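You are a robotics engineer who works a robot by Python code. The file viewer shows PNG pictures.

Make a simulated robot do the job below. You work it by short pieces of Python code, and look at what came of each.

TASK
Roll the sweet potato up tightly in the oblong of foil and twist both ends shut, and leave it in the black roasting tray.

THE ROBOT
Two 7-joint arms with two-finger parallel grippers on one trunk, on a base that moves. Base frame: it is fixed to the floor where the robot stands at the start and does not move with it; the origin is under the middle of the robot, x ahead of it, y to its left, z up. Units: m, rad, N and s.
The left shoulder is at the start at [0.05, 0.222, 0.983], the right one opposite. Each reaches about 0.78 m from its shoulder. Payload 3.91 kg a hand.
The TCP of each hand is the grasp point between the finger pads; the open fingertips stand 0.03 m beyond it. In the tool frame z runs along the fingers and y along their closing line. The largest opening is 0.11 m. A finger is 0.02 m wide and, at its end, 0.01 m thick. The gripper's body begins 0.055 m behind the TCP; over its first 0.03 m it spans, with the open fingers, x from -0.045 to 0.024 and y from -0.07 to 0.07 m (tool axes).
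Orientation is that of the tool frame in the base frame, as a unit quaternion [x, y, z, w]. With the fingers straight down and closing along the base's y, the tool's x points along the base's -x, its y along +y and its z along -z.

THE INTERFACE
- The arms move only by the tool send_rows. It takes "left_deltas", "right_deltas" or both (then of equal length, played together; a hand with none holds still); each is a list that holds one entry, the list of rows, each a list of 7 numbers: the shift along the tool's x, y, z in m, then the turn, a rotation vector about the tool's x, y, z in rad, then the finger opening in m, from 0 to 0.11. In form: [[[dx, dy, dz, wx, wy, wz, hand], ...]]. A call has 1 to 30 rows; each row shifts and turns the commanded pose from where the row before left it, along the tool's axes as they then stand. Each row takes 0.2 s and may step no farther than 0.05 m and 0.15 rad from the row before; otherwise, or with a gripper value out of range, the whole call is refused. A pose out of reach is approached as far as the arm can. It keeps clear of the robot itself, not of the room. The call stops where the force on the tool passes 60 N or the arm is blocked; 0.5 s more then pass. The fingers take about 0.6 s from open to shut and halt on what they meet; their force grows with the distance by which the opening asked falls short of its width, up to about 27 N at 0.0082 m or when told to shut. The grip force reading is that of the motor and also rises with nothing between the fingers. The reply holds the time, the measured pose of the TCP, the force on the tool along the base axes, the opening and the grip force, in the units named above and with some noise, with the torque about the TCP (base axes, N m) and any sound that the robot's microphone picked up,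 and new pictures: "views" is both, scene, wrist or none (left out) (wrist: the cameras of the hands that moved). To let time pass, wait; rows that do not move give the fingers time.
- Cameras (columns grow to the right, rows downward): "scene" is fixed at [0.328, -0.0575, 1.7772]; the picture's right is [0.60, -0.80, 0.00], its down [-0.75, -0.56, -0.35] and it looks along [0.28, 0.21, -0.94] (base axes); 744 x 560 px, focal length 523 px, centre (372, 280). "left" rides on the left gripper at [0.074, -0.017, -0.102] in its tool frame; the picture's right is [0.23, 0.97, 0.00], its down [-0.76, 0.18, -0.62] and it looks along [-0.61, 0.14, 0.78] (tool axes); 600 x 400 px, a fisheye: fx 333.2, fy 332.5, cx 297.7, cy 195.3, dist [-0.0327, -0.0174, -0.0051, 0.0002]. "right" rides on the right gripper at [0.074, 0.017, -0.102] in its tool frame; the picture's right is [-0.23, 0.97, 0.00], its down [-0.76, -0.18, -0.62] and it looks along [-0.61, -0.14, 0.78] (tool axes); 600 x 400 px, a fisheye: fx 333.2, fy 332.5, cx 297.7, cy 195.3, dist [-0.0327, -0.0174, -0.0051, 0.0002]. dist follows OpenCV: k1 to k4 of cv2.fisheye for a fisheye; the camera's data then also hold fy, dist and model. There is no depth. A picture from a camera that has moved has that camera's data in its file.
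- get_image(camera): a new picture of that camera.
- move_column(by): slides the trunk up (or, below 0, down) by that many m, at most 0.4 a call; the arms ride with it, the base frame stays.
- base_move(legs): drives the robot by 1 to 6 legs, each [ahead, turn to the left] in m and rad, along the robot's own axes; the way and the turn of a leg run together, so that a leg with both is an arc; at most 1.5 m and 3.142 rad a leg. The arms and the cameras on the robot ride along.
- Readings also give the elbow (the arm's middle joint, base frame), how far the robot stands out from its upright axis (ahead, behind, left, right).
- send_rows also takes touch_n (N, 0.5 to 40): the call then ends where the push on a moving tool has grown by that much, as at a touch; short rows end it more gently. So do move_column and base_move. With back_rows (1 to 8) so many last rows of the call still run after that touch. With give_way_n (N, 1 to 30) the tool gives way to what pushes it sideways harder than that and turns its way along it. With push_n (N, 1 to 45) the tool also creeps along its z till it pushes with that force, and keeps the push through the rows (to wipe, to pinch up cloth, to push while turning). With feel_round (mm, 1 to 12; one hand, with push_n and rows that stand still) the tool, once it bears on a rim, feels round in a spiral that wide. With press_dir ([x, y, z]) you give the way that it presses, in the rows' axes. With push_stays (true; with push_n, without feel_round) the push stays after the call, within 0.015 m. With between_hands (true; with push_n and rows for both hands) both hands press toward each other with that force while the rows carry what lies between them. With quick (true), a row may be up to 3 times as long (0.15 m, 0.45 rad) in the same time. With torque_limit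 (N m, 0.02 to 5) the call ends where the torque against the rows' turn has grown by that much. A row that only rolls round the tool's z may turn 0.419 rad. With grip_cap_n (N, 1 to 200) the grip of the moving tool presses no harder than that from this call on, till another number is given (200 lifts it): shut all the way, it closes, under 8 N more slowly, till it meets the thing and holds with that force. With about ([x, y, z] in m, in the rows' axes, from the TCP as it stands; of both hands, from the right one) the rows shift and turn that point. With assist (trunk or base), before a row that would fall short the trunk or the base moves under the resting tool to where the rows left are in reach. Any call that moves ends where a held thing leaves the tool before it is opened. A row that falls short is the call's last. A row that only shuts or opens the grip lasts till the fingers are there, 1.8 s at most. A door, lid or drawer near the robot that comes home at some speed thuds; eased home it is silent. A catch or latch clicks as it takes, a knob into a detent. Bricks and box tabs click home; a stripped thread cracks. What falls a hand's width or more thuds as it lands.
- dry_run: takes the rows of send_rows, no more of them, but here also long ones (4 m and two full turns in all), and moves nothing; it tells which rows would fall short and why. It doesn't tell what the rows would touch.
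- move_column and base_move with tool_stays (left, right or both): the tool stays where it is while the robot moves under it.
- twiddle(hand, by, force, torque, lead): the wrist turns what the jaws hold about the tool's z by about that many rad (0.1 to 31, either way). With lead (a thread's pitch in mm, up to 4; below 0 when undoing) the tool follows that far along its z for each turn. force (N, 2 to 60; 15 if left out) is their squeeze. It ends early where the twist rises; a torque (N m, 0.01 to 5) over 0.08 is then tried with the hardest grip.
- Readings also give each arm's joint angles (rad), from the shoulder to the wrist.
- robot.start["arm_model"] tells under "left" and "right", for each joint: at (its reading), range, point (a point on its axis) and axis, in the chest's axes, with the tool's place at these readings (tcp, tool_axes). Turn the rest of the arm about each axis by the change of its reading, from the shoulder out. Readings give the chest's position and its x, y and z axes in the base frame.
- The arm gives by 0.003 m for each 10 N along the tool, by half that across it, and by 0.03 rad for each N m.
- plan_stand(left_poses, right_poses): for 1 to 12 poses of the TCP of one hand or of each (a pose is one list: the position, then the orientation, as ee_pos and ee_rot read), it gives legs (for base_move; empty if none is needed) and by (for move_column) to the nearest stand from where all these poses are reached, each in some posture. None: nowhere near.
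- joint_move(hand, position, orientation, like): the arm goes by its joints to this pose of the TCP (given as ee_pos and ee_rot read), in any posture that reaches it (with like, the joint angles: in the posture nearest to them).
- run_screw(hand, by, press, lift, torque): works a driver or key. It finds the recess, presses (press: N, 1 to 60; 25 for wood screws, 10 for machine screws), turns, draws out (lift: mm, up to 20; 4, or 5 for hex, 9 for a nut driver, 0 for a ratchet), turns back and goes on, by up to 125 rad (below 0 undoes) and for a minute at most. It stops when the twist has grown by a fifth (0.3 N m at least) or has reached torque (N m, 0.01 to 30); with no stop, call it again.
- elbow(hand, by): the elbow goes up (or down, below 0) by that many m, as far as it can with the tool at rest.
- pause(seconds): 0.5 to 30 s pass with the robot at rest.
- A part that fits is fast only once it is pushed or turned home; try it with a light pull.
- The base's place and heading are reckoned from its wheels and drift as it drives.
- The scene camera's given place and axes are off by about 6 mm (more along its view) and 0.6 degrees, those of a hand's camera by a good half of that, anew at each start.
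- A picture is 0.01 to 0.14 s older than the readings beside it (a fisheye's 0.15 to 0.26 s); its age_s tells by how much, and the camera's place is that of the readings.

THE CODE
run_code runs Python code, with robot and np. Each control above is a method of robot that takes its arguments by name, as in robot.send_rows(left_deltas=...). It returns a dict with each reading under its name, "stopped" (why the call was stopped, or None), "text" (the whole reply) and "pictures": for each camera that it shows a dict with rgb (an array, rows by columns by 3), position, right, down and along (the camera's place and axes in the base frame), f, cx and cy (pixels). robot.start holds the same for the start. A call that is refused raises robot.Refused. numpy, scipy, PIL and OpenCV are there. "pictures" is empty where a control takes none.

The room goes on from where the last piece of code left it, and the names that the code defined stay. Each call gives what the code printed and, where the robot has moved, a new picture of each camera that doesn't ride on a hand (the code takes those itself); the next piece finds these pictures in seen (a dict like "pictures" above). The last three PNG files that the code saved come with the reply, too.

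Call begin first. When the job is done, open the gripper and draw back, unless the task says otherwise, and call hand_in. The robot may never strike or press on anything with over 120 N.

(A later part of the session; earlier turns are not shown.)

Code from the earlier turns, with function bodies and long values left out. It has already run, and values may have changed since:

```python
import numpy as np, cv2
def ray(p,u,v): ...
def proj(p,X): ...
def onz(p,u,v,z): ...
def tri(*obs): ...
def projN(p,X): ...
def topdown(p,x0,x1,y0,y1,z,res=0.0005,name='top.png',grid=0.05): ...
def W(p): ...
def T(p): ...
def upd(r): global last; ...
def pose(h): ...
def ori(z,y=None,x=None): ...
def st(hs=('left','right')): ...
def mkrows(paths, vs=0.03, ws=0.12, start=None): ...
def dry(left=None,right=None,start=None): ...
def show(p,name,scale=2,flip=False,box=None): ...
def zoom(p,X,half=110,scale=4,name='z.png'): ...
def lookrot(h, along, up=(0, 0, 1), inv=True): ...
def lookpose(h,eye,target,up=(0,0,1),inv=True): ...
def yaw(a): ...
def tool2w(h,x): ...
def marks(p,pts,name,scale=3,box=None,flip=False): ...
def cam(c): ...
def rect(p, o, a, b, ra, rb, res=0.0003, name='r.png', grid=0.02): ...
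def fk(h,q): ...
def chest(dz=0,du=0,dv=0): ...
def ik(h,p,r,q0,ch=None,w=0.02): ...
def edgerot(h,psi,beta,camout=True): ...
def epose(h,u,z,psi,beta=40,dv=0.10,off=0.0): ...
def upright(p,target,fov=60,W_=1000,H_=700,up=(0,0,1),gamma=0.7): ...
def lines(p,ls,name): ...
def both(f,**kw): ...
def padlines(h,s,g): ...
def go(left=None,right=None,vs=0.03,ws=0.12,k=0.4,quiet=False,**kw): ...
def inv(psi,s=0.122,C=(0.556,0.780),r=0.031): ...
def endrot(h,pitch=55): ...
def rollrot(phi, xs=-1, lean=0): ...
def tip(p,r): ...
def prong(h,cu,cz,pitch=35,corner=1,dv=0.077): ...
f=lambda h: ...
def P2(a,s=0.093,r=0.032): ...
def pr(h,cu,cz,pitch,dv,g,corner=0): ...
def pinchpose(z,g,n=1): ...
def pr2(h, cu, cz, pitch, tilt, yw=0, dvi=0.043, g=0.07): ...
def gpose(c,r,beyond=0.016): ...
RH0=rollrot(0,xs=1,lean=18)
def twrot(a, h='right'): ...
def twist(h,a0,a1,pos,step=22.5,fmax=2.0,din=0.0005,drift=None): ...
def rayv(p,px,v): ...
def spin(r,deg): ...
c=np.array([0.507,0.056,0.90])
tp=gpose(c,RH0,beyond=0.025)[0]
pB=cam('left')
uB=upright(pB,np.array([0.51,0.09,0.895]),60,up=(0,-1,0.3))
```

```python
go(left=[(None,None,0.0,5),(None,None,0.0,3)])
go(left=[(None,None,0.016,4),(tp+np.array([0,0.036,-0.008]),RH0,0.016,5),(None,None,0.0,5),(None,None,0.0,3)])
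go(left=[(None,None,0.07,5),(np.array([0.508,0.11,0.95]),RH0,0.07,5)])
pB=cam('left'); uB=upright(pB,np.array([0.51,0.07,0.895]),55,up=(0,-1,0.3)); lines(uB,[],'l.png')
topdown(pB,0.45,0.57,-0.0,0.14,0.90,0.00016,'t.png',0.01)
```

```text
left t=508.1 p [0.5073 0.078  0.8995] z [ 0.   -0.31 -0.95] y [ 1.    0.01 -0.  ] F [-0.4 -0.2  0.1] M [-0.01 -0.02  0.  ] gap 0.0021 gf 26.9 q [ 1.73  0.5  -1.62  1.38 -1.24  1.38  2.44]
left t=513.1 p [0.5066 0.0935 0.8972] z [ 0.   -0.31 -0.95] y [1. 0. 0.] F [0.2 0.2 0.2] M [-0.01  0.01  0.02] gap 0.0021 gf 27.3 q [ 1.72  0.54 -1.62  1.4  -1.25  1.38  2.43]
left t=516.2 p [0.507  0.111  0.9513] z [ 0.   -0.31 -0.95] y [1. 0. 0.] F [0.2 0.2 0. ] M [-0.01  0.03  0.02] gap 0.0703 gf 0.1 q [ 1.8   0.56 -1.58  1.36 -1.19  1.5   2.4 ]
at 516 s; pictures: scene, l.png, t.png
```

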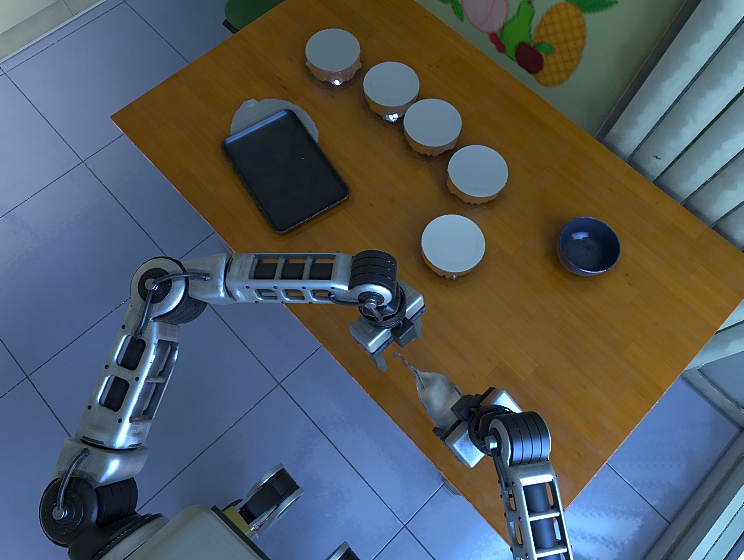

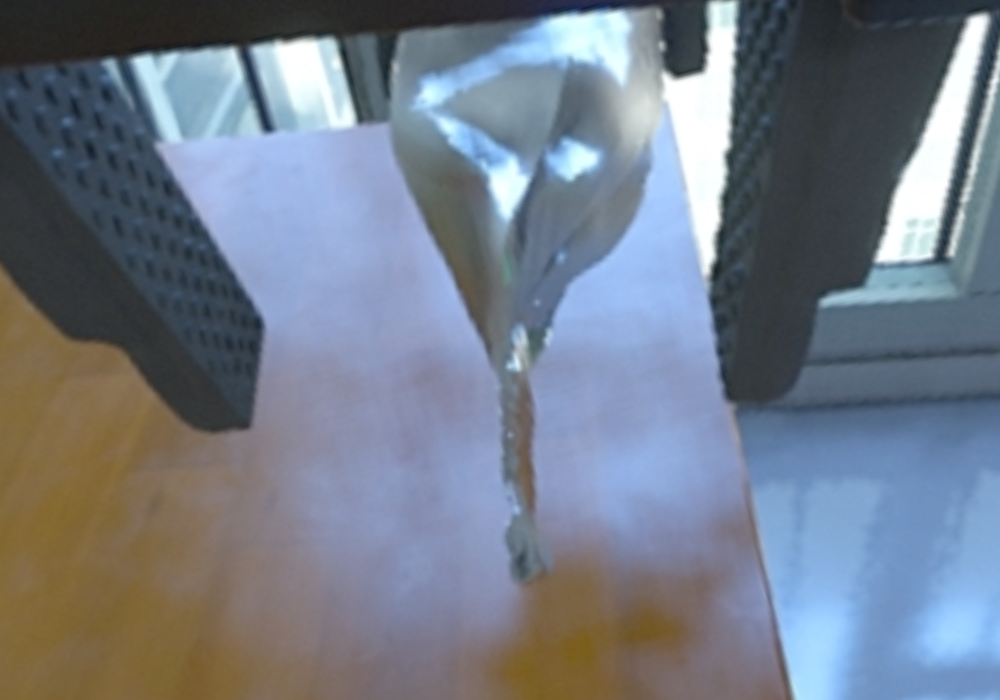

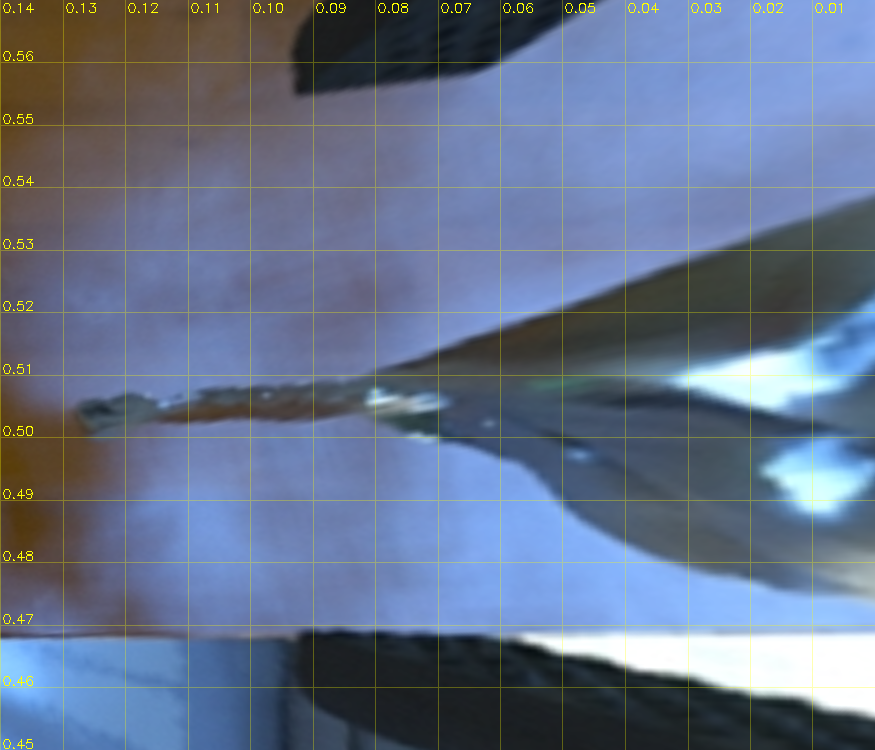

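```python
Pq=np.array([0.506,0.17,0.90])
wp=[(np.array([0.508,0.18,0.95]),RH0,0.10),(Pq,twrot(180,'left'),0.10),(None,twrot(135,'left'),None),(None,twrot(90,'left'),None)]
d=dry(left=wp)
if 'short' not in d['text']:
    go(left=wp)
    pC=cam('left'); print(pC['position'])
    rect(pC,np.array([0.506,0,0]),np.array([0,-1,0]),np.array([0,0,-1]),(-0.14,0.0),(-0.95,-0.85),0.00015,'t.png',0.01)
    uC=upright(pC,np.array([0.506,0.08,0.895]),50); lines(uC,[],'l.png')
```

```text
every row is in reach
left t=522.3 p [0.506  0.1704 0.8991] z [-0. -1. -0.] y [-0. -0.  1.] F [0.  0.3 1.2] M [-0.01  0.01  0.01] gap 0.0996 gf 0.1 q [ 0.89  0.78 -0.82  1.24 -0.53  1.31  0.06]
[0.5791 0.2702 0.8816]
at 522 s; pictures: scene, t.png, l.png
```

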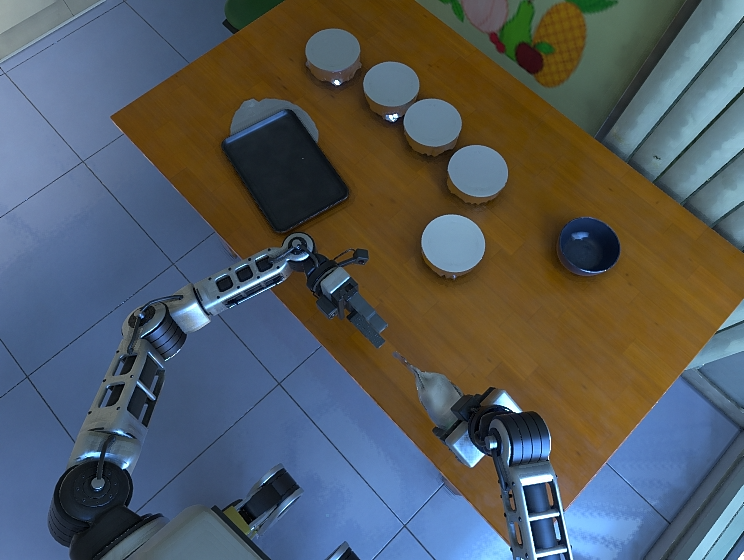

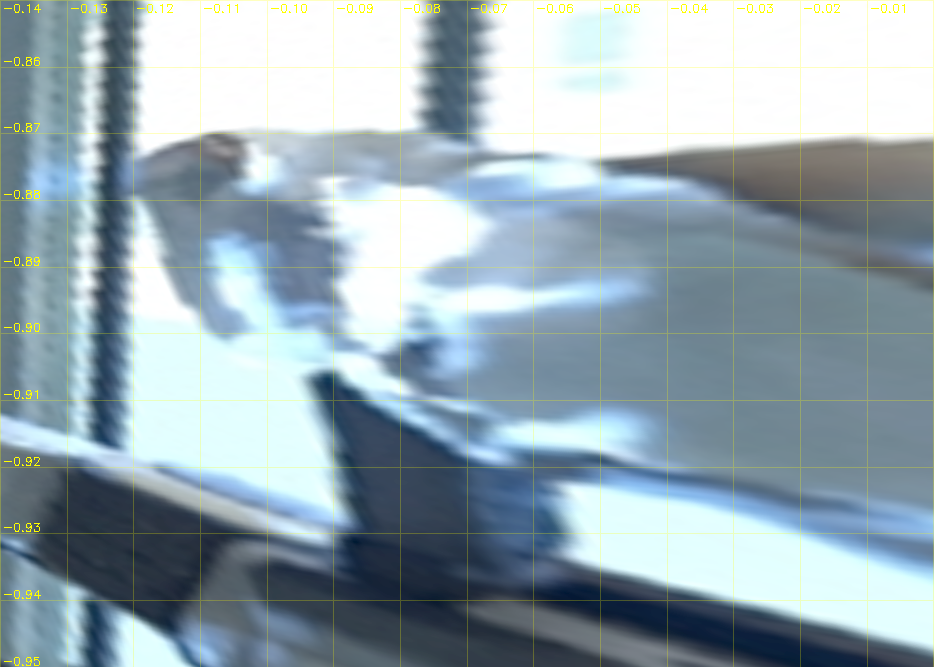

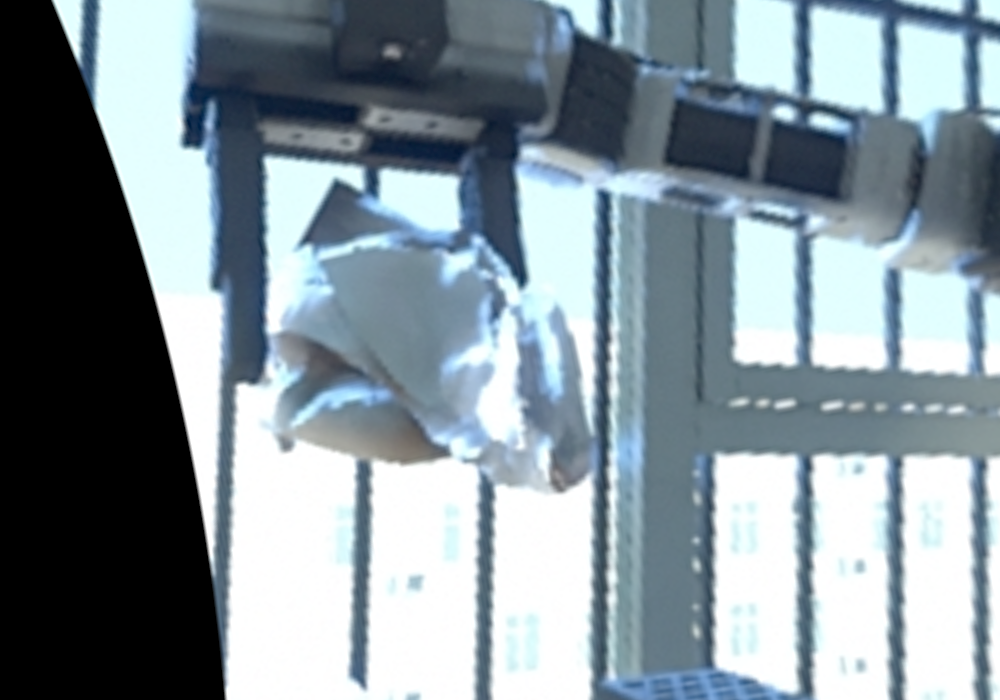

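```python
pos=np.array([0.506,0.110,0.889])
go(left=[(np.array([0.506,0.17,0.889]),twrot(45,'left'),0.06),(None,twrot(0,'left'),0.06),(pos,None,0.06,6),(None,None,0.02,4),(None,None,0.0,3),(None,None,0.0,3)])
p=cam('left'); lines(upright(p,np.array([0.51,0.06,0.895]),55),[],'l.png')
p2=cam('scene'); lines(upright(p2,np.array([0.50,0.03,0.90]),22),[],'s.png')
```

```text
left t=534.7 p [0.5073 0.1088 0.8888] z [ 0.   -1.    0.01] y [-1.   -0.    0.01] F [-1.1 -0.2 -0.7] M [-0.    0.02  0.  ] gap 0.0026 gf 21.9 q [ 0.75  0.56 -0.57  1.3  -0.84  1.26 -1.36]
at 535 s; pictures: scene, l.png, s.png
```

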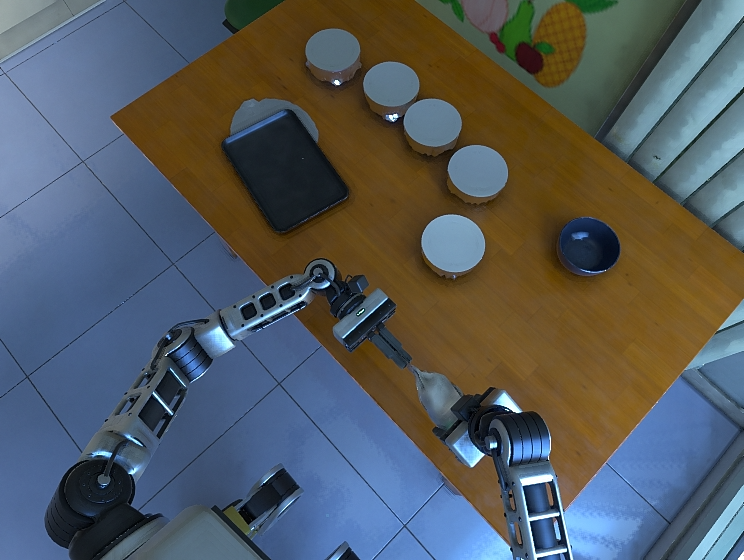

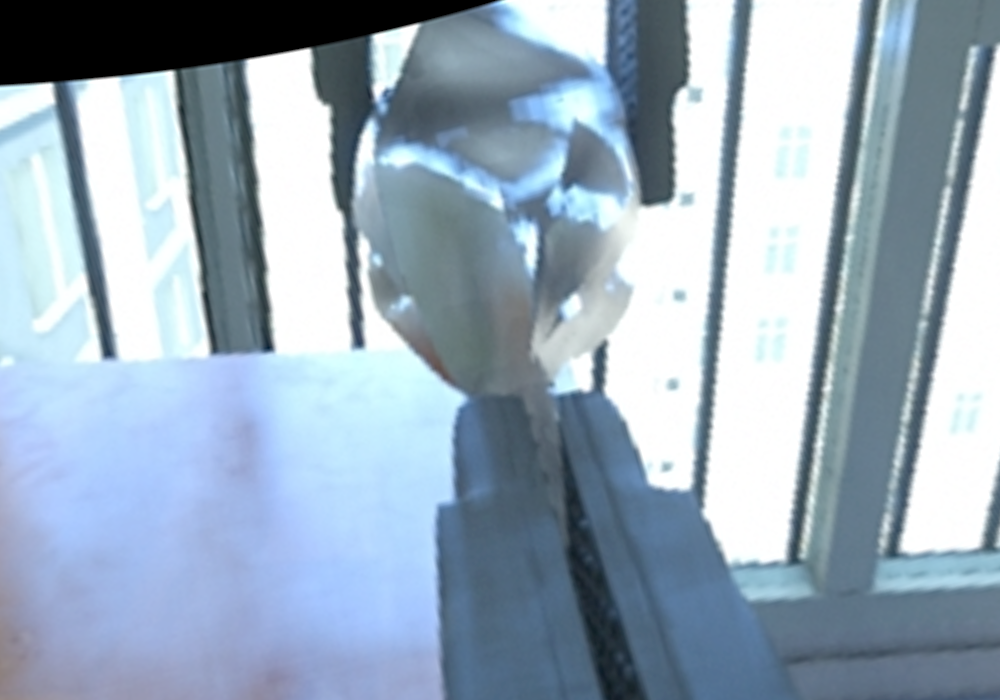

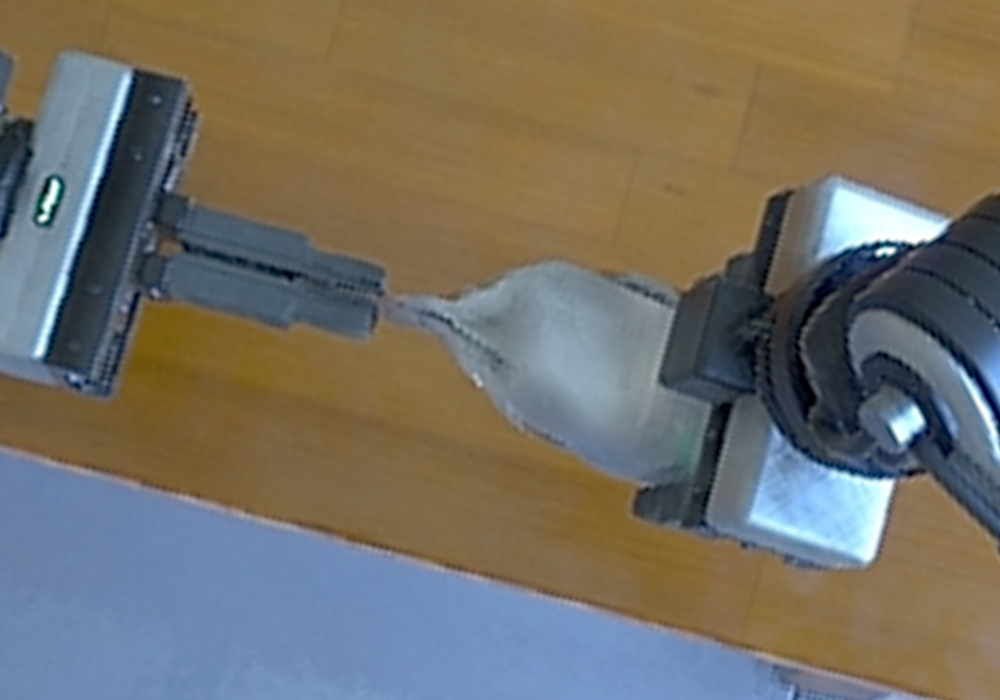

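```python
pos,a=twist('left',0,22,pos,din=0.0003,drift=np.array([0,0,0.002]))
print(pos,a)
if abs(pos[2]-0.891)<0.001:
    pos,a=twist('left',a,154,pos,step=22,din=0.0004,drift=np.array([-0.002,0,0.009]))
print(pos,a)
st()
p=cam('left'); lines(upright(p,np.array([0.505,0.05,0.90]),55),[],'l.png')
p2=cam('scene'); lines(upright(p2,np.array([0.50,0.03,0.90]),22),[],'s.png')
```

```text
a 22 v 0.1097 pull 0.5 F [-1.3 -0.5  0.4] M [ 0.005 -0.03  -0.02 ] gap 0.0026 j7 -1.01
[0.506  0.1097 0.891 ] 22.0
a 44 v 0.1093 pull 1.1 F [ 0.3 -1.1 -0.5] M [-0.03  -0.005 -0.01 ] gap 0.0026 j7 -0.64
a 66 v 0.1089 pull 1.3 F [ 0.  -1.3 -0.8] M [-0.021 -0.054 -0.01 ] gap 0.0026 j7 -0.30
a 88 v 0.1085 pull 1.3 F [ 0.4 -1.3 -0.6] M [-0.02  -0.064 -0.02 ] gap 0.0026 j7 0.04
a 110 v 0.1081 pull 1.0 F [ 0.3 -1.   0.3] M [-0.025 -0.035 -0.02 ] gap 0.0026 j7 0.40
a 132 v 0.1077 pull 0.7 F [-0.4 -0.7 -0.6] M [-0.012  0.008 -0.04 ] gap 0.0026 j7 0.75
a 154 v 0.1073 pull -0.2 F [-0.1  0.2 -0.9] M [0.028 0.015 0.01 ] gap 0.0026 j7 1.10
[0.504  0.1073 0.9   ] 154.0
left t=546.6 p [0.5032 0.107  0.8997] z [-0. -1.  0.] y [ 0.9  -0.    0.43] F [-0.1  0.2 -0.9] M [0.03 0.01 0.01] gap 0.0026 gf 21.4 q [ 1.02  0.76 -1.09  1.33 -0.38  1.09  1.1 ]
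right t=546.6 p [ 0.5009 -0.0443  0.9255] z [ 0.    0.31 -0.95] y [-1.  0. -0.] F [ 0.1  0.8 -2.2] M [ 0.01 -0.01  0.  ] gap 0.065 gf 12.8 q [ 1.78  0.41 -1.62  1.36 -1.21  1.39  2.5 ]
at 547 s; pictures: scene, l.png, s.png
```

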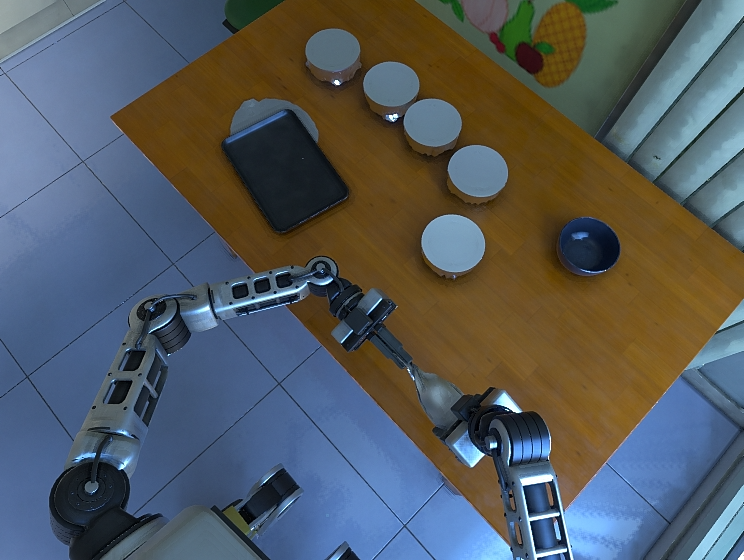

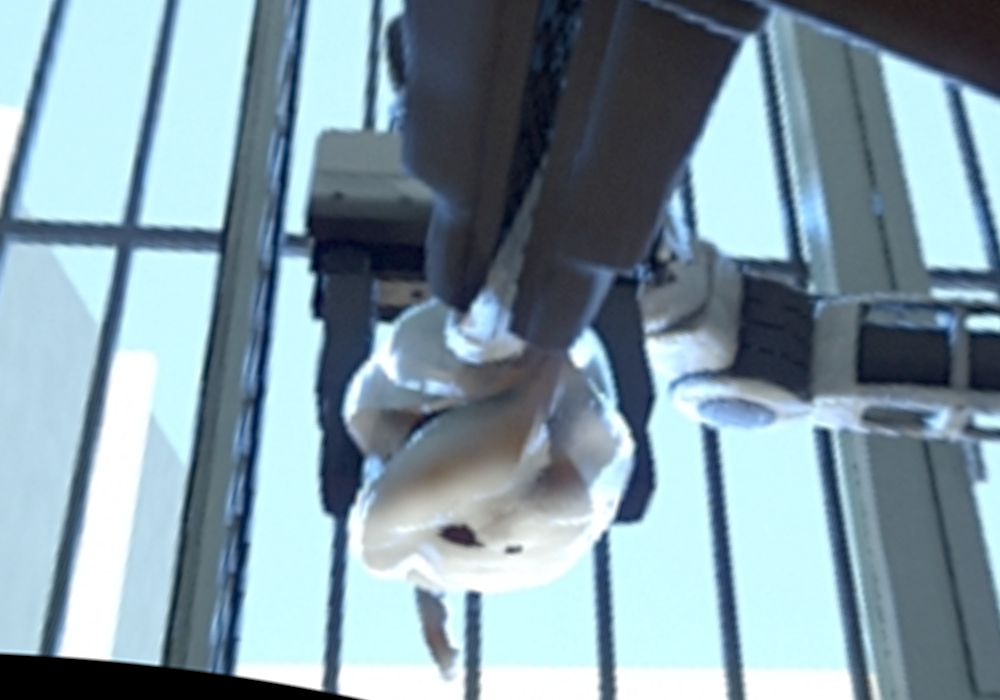

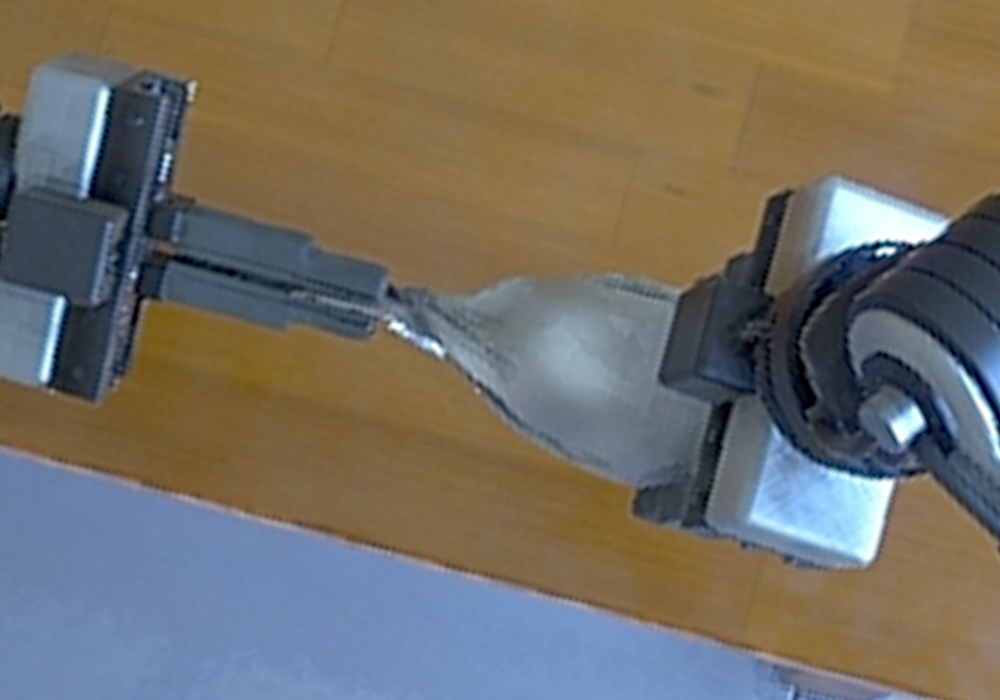

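```python
pos,a=twist('left',a,286,pos,step=22,din=0.0004,drift=np.array([-0.001,0,0.002]))
print(pos,a)
p=cam('left'); lines(upright(p,np.array([0.505,0.05,0.90]),55),[],'l.png')
p2=cam('scene'); lines(upright(p2,np.array([0.50,0.03,0.90]),22),[],'s.png')
```

```text
a 176 v 0.1069 pull 0.9 F [ 0.1 -0.9  0.1] M [-0.033 -0.046  0.01 ] gap 0.0026 j7 1.44
a 198 v 0.1065 pull 0.3 F [-0.4 -0.3  0.4] M [ 0.012 -0.008 -0.03 ] gap 0.0026 j7 1.78
a 220 v 0.1061 pull 1.4 F [ 0.1 -1.4 -0.2] M [-0.056 -0.091  0.03 ] gap 0.0026 j7 2.13
a 242 v 0.1057 pull 0.9 F [ 0.1 -0.9 -0.7] M [ 0.026 -0.036 -0.01 ] gap 0.0026 j7 2.47
a 264 v 0.1053 pull 0.2 F [ 0.  -0.2  0.1] M [-0.057 -0.02   0.02 ] gap 0.0026 j7 2.82
a 286 v 0.1049 pull 0.1 F [-0.5 -0.1 -0.1] M [0.02  0.003 0.01 ] gap 0.0026 j7 3.01
[0.503  0.1049 0.902 ] 286.0
at 557 s; pictures: scene, l.png, s.png
```

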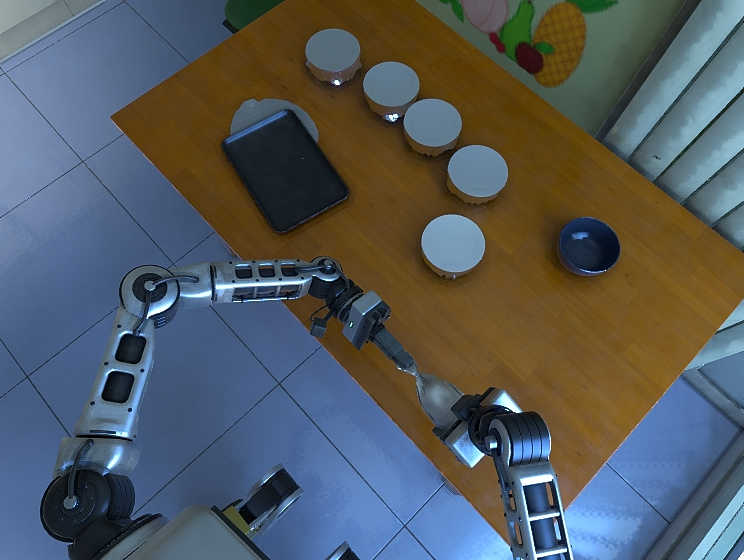

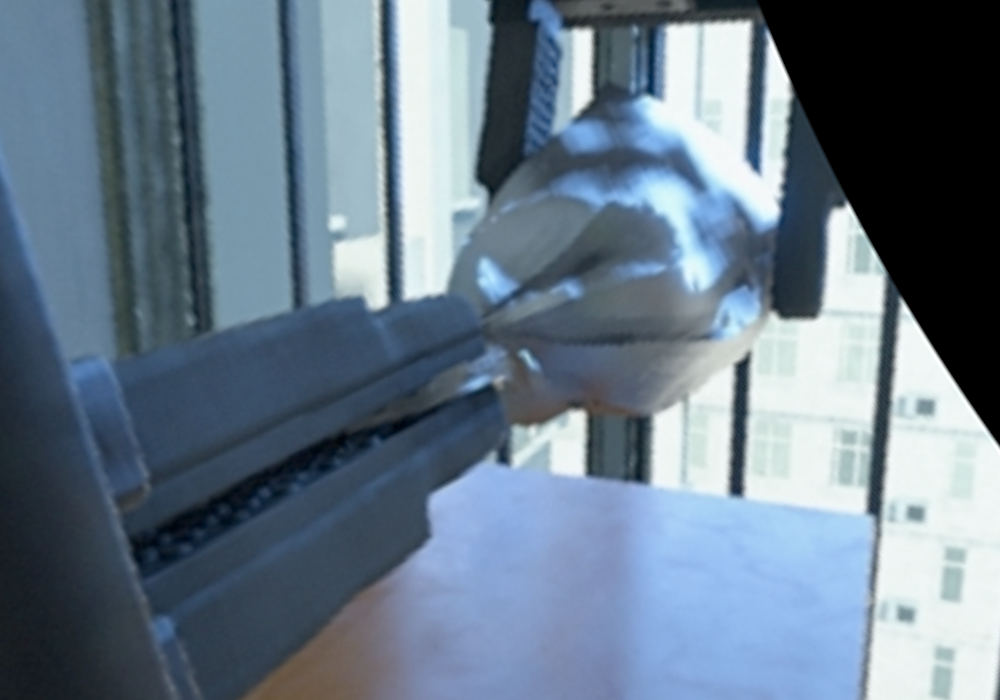

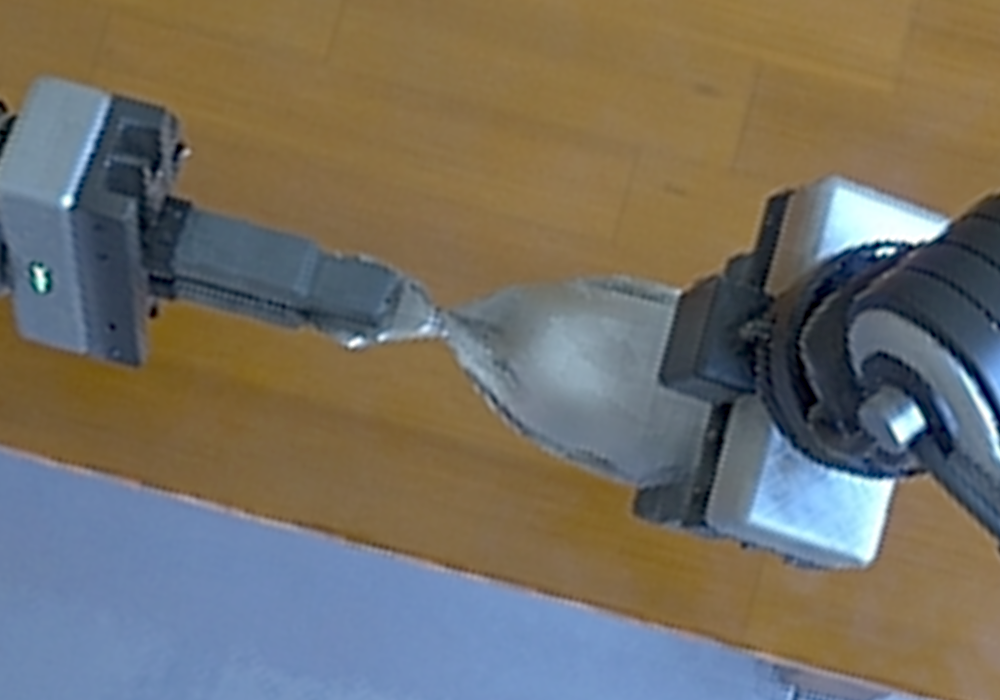

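```python
go(left=[(None,None,0.07,6),(np.array([0.503,0.165,0.902]),None,0.07,5),(None,twrot(225,'left'),None),(None,twrot(160,'left'),None)])
pD=cam('left'); lines(upright(pD,np.array([0.505,0.07,0.90]),45),[],'l1.png')
go(left=[(None,twrot(110,'left'),None),(None,twrot(60,'left'),None)])
pE=cam('left'); lines(upright(pE,np.array([0.505,0.07,0.90]),45),[],'l2.png')
p2=cam('scene'); topdown(p2,0.44,0.58,-0.04,0.16,0.90,0.0002,'t.png',0.02)
```

```text
left t=564.7 p [0.5031 0.1646 0.9023] z [ 0. -1. -0.] y [ 0.94 -0.    0.34] F [0.  0.5 0.2] M [-0.01 -0.01  0.  ] gap 0.0706 gf 0.0 q [ 1.25  0.89 -1.47  1.26 -0.07  1.2   1.01]
left t=568.4 p [0.5028 0.1662 0.9025] z [-0. -1. -0.] y [-0.5  -0.    0.87] F [ 0.  -0.2  0. ] M [ 0.01 -0.02  0.02] gap 0.0706 gf 0.1 q [ 1.03  0.86 -1.09  1.28 -0.33  1.23 -0.57]
at 568 s; pictures: scene, l1.png, l2.png, t.png
```

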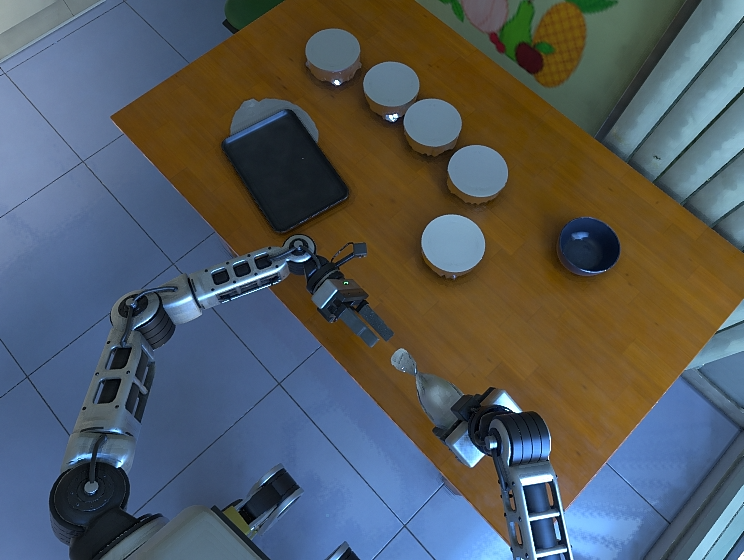

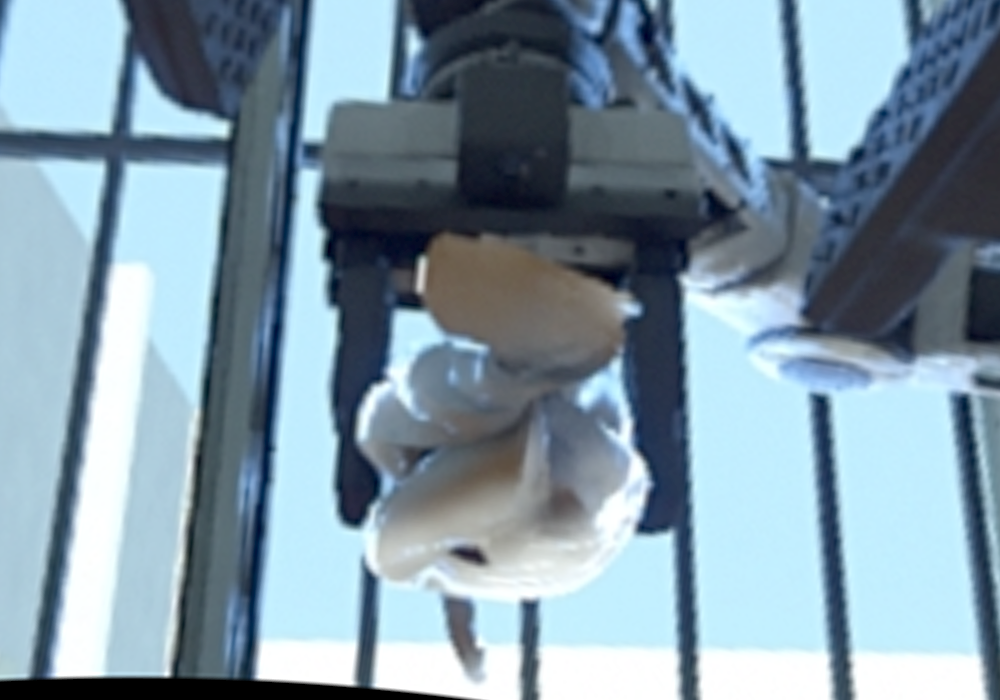

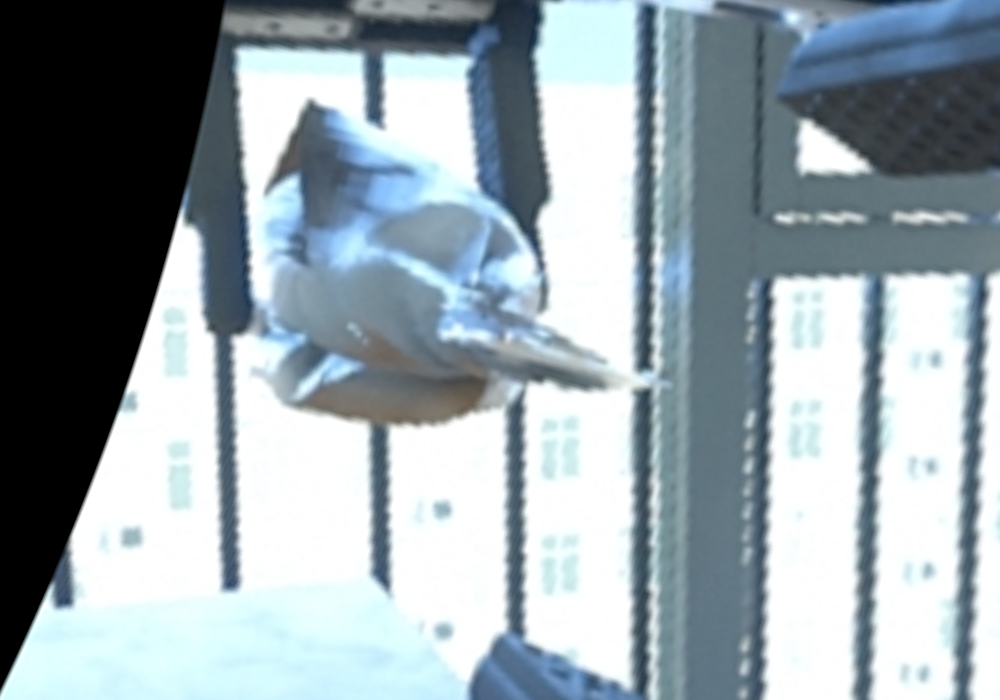

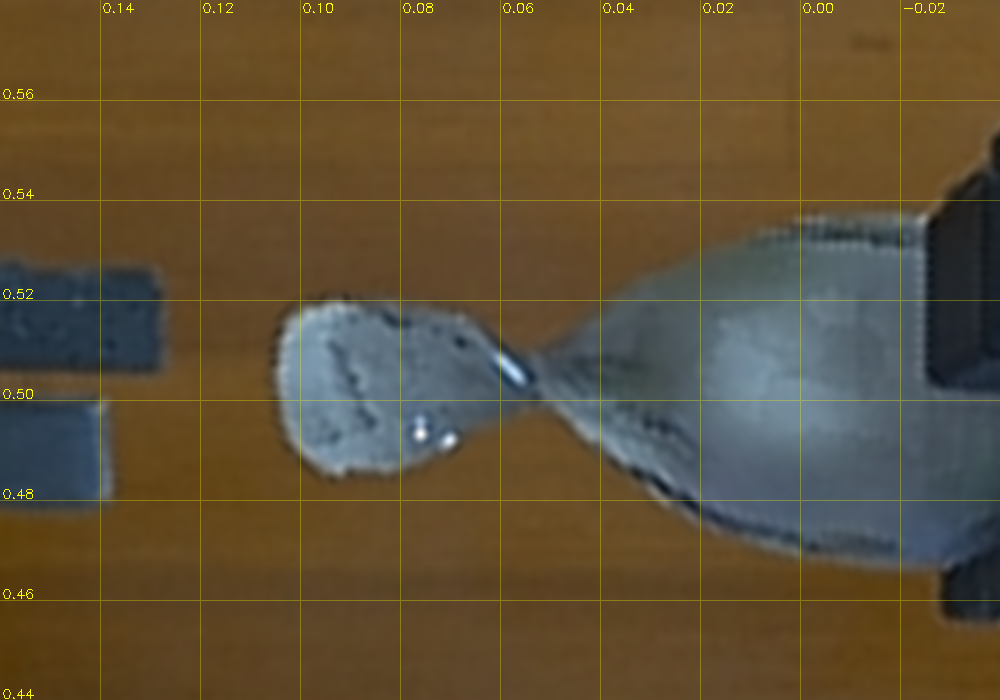

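```python
pos=np.array([0.503,0.106,0.902])
go(left=[(None,twrot(72,'left'),0.06),(pos,None,0.06,6),(None,None,0.02,4),(None,None,0.0,3),(None,None,0.0,3)])
pos,a=twist('left',72,182,pos,step=22,din=0.0004,drift=np.array([0,0,0.0]))
p=cam('left'); lines(upright(p,np.array([0.505,0.05,0.90]),55),[],'l.png')
p2=cam('scene'); lines(upright(p2,np.array([0.50,0.03,0.90]),22),[],'s.png')
```

```text
left t=572.9 p [0.5024 0.1061 0.9037] z [ 0. -1.  0.] y [-0.31  0.    0.95] F [ 0.4 -0.4 -0.3] M [0.01 0.02 0.01] gap 0.0026 gf 19.8 q [ 1.08  0.78 -1.18  1.35 -0.31  1.06 -0.37]
a 94 v 0.1056 pull 1.1 F [ 0.6 -1.1 -0.5] M [ 0.008 -0.049  0.03 ] gap 0.0026 j7 -0.03
a 116 v 0.1052 pull 0.2 F [ 0.  -0.2 -1.2] M [-0.002  0.01   0.   ] gap 0.0026 j7 0.32
a 138 v 0.1048 pull 0.7 F [ 0.  -0.7  0.2] M [ 0.013 -0.018 -0.05 ] gap 0.0026 j7 0.66
a 160 v 0.1044 pull 0.3 F [ 0.6 -0.3  0.2] M [0.   0.   0.01] gap 0.0026 j7 0.99
a 182 v 0.1040 pull 0.5 F [ 0.4 -0.5  0.4] M [-0.036 -0.026 -0.02 ] gap 0.0026 j7 1.34
at 582 s; pictures: scene, l.png, s.png
```

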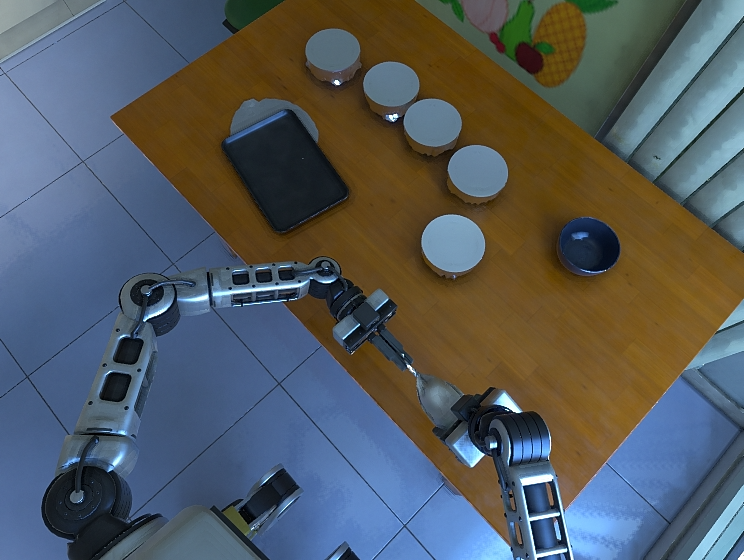

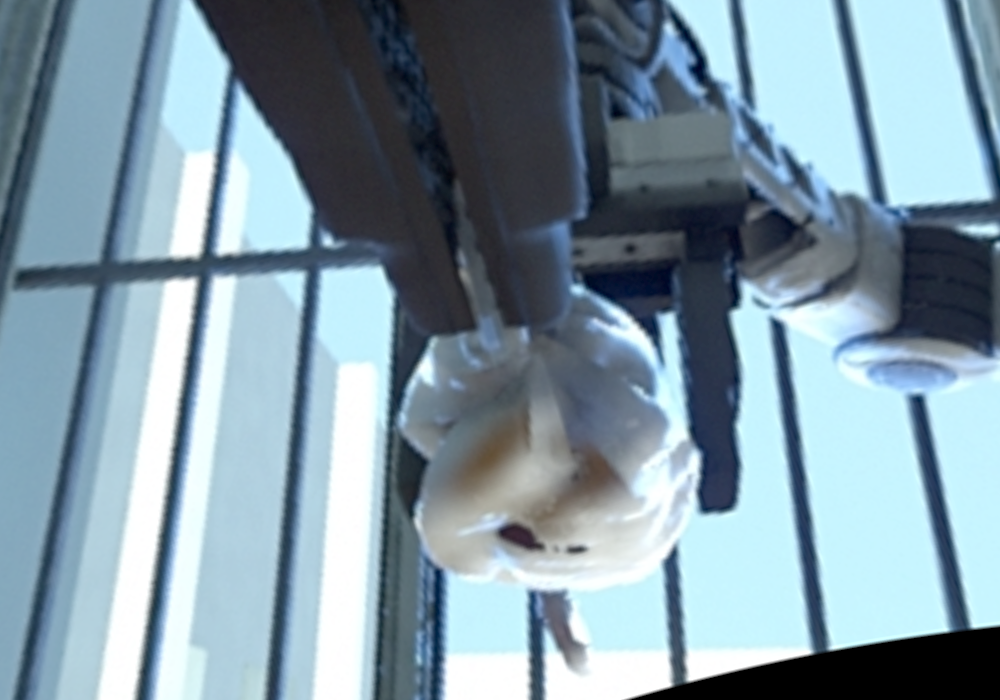

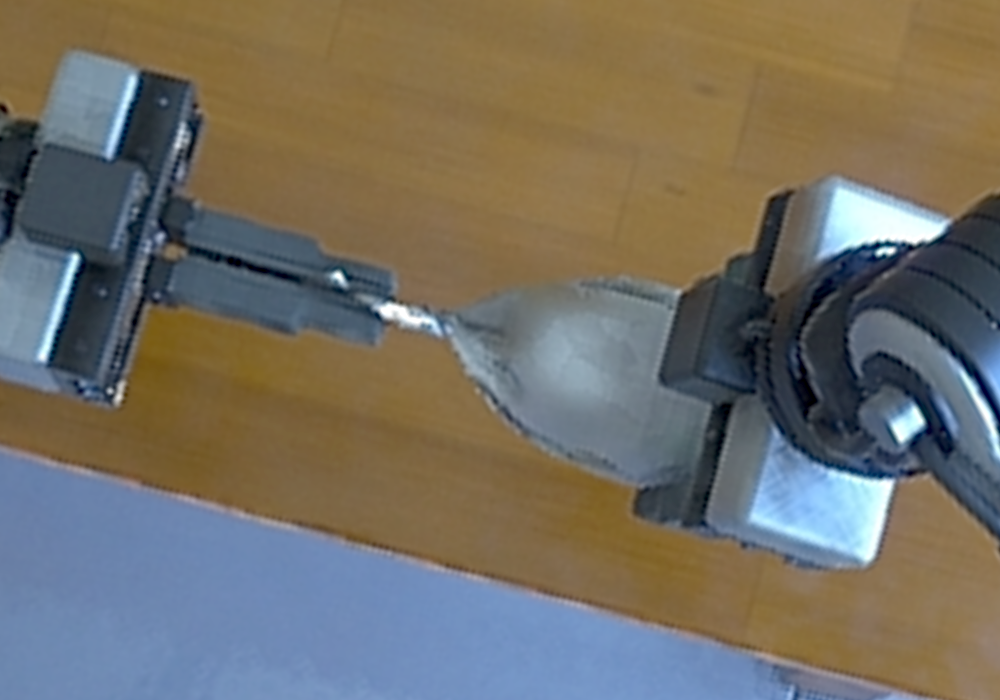

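```python
pos,a=twist('left',a,280,pos,step=20,din=0.0004,drift=np.array([0,0,0.0]))
go(left=[(None,None,0.07,6),(np.array([0.503,0.165,0.902]),None,0.07,5)])
pD=cam('left'); lines(upright(pD,np.array([0.505,0.05,0.90]),45),[],'l1.png')
p2=cam('scene'); topdown(p2,0.44,0.58,-0.04,0.16,0.90,0.0002,'t.png',0.02)
```

```text
a 202 v 0.1036 pull 0.1 F [ 0.7 -0.1  0.5] M [ 0.028 -0.046 -0.04 ] gap 0.0026 j7 1.64
a 221 v 0.1032 pull 0.2 F [-0.7 -0.2 -0.3] M [-0.016 -0.023  0.04 ] gap 0.0026 j7 1.95
a 241 v 0.1028 pull -0.3 F [ 0.5  0.3 -0.1] M [-0.008 -0.012  0.01 ] gap 0.0026 j7 2.25
a 260 v 0.1024 pull 0.7 F [ 0.2 -0.7  0. ] M [ 0.013 -0.018  0.   ] gap 0.0026 j7 2.55
a 280 v 0.1020 pull -0.4 F [-0.3  0.4  0.6] M [-0.023 -0.044  0.   ] gap 0.0026 j7 2.85
left t=594.2 p [0.5024 0.1639 0.9014] z [ 0. -1.  0.] y [-0.17 -0.   -0.98] F [ 0.1 -0.4 -0.1] M [-0.02 -0.   -0.02] gap 0.0702 gf 0.2 q [ 1.58  0.87 -2.    1.28  0.3   1.21  2.89]
at 594 s; pictures: scene, l1.png, t.png
```

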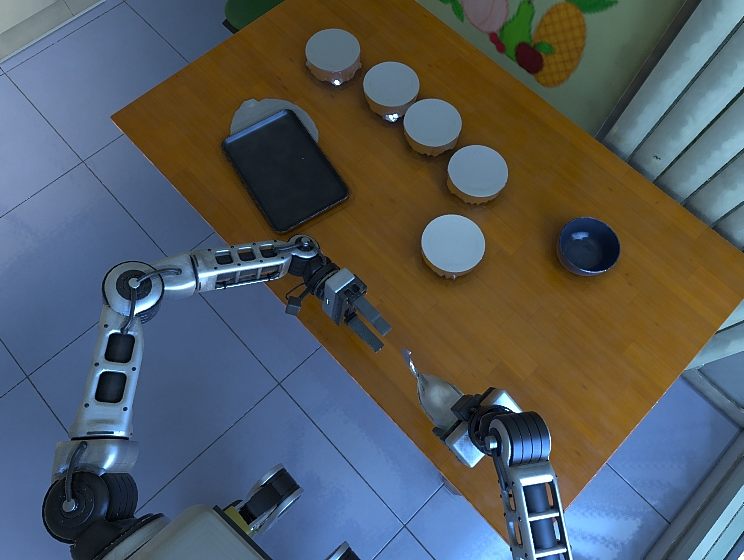

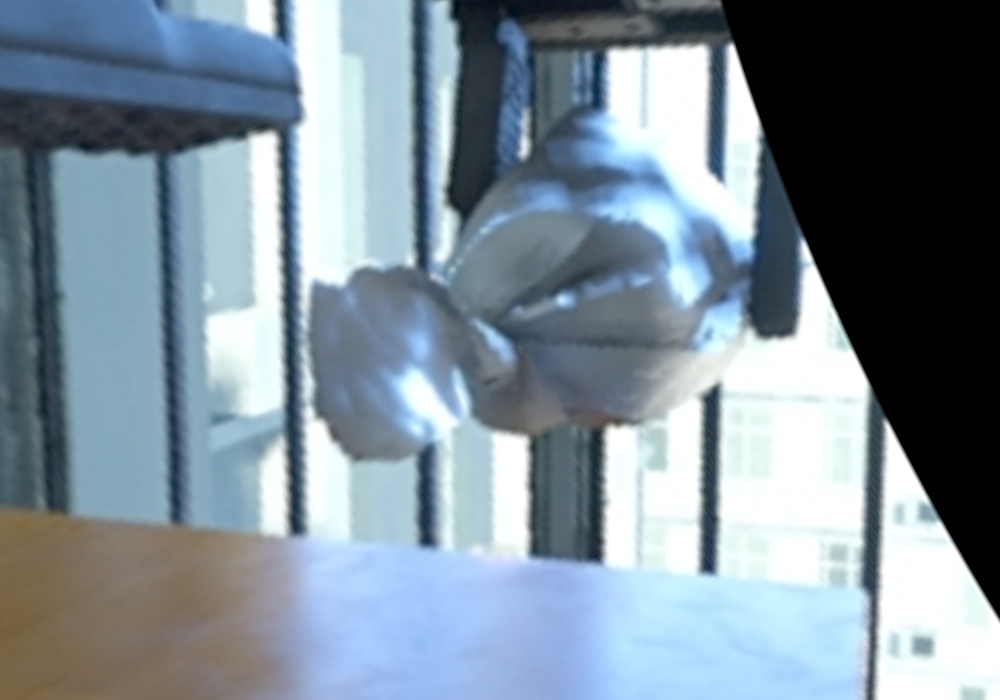

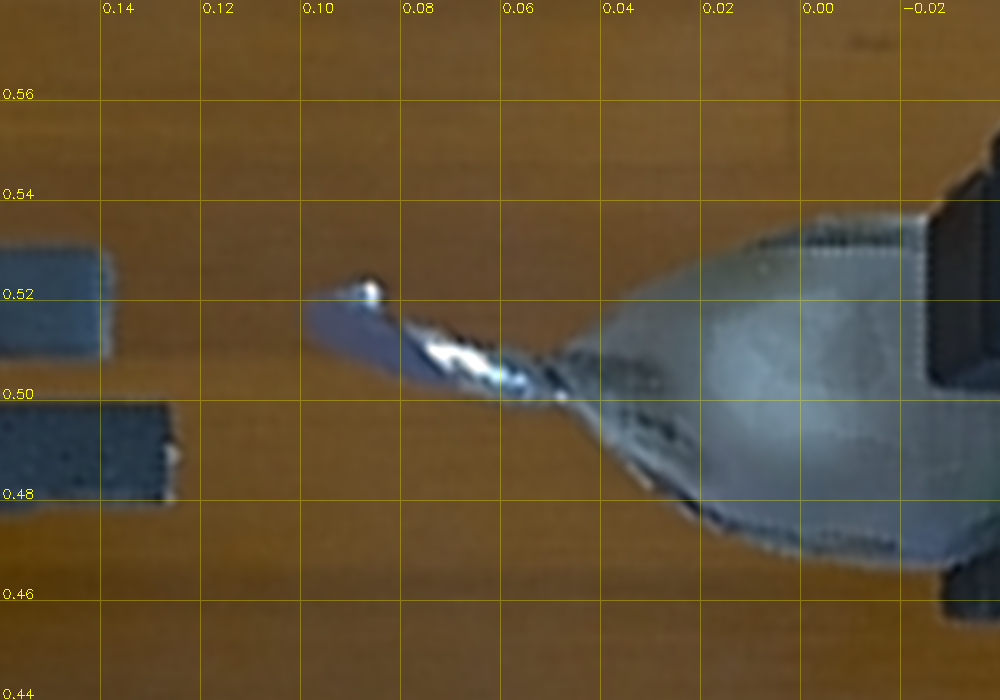

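```python
go(left=[(None,twrot(230,'left'),None),(None,twrot(180,'left'),None)])
pD=cam('left'); uD=upright(pD,np.array([0.505,0.06,0.90]),45); lines(uD,[],'l1.png')
go(left=[(None,twrot(135,'left'),None),(None,twrot(90,'left'),None)])
pF=cam('left'); uF=upright(pF,np.array([0.505,0.06,0.90]),45); lines(uF,[],'l3.png')
go(left=[(None,twrot(45,'left'),None),(None,twrot(10,'left'),None)])
pE=cam('left'); uE=upright(pE,np.array([0.505,0.06,0.90]),45); lines(uE,[],'l2.png')
```

```text
left t=597.9 p [0.5015 0.1656 0.9019] z [-0. -1.  0.] y [ 1. -0.  0.] F [0.1 0.7 0.1] M [0.03 0.02 0.04] gap 0.0702 gf 0.0 q [ 1.38  0.9  -1.66  1.28  0.06  1.19  1.28]
left t=601.2 p [0.5018 0.1655 0.9019] z [-0. -1.  0.] y [-0.  0.  1.] F [ 0.2 -0.4 -0.7] M [-0.02  0.02  0.03] gap 0.0702 gf 0.0 q [ 1.16  0.89 -1.31  1.28 -0.17  1.2  -0.14]
left t=604.3 p [0.5021 0.1652 0.9021] z [ 0. -1.  0.] y [-0.98 -0.    0.17] F [0.2 0.1 0.1] M [ 0.02  0.02 -0.01] gap 0.0702 gf 0.0 q [ 1.    0.84 -1.01  1.29 -0.38  1.23 -1.4 ]
at 604 s; pictures: scene, l1.png, l3.png, l2.png
```

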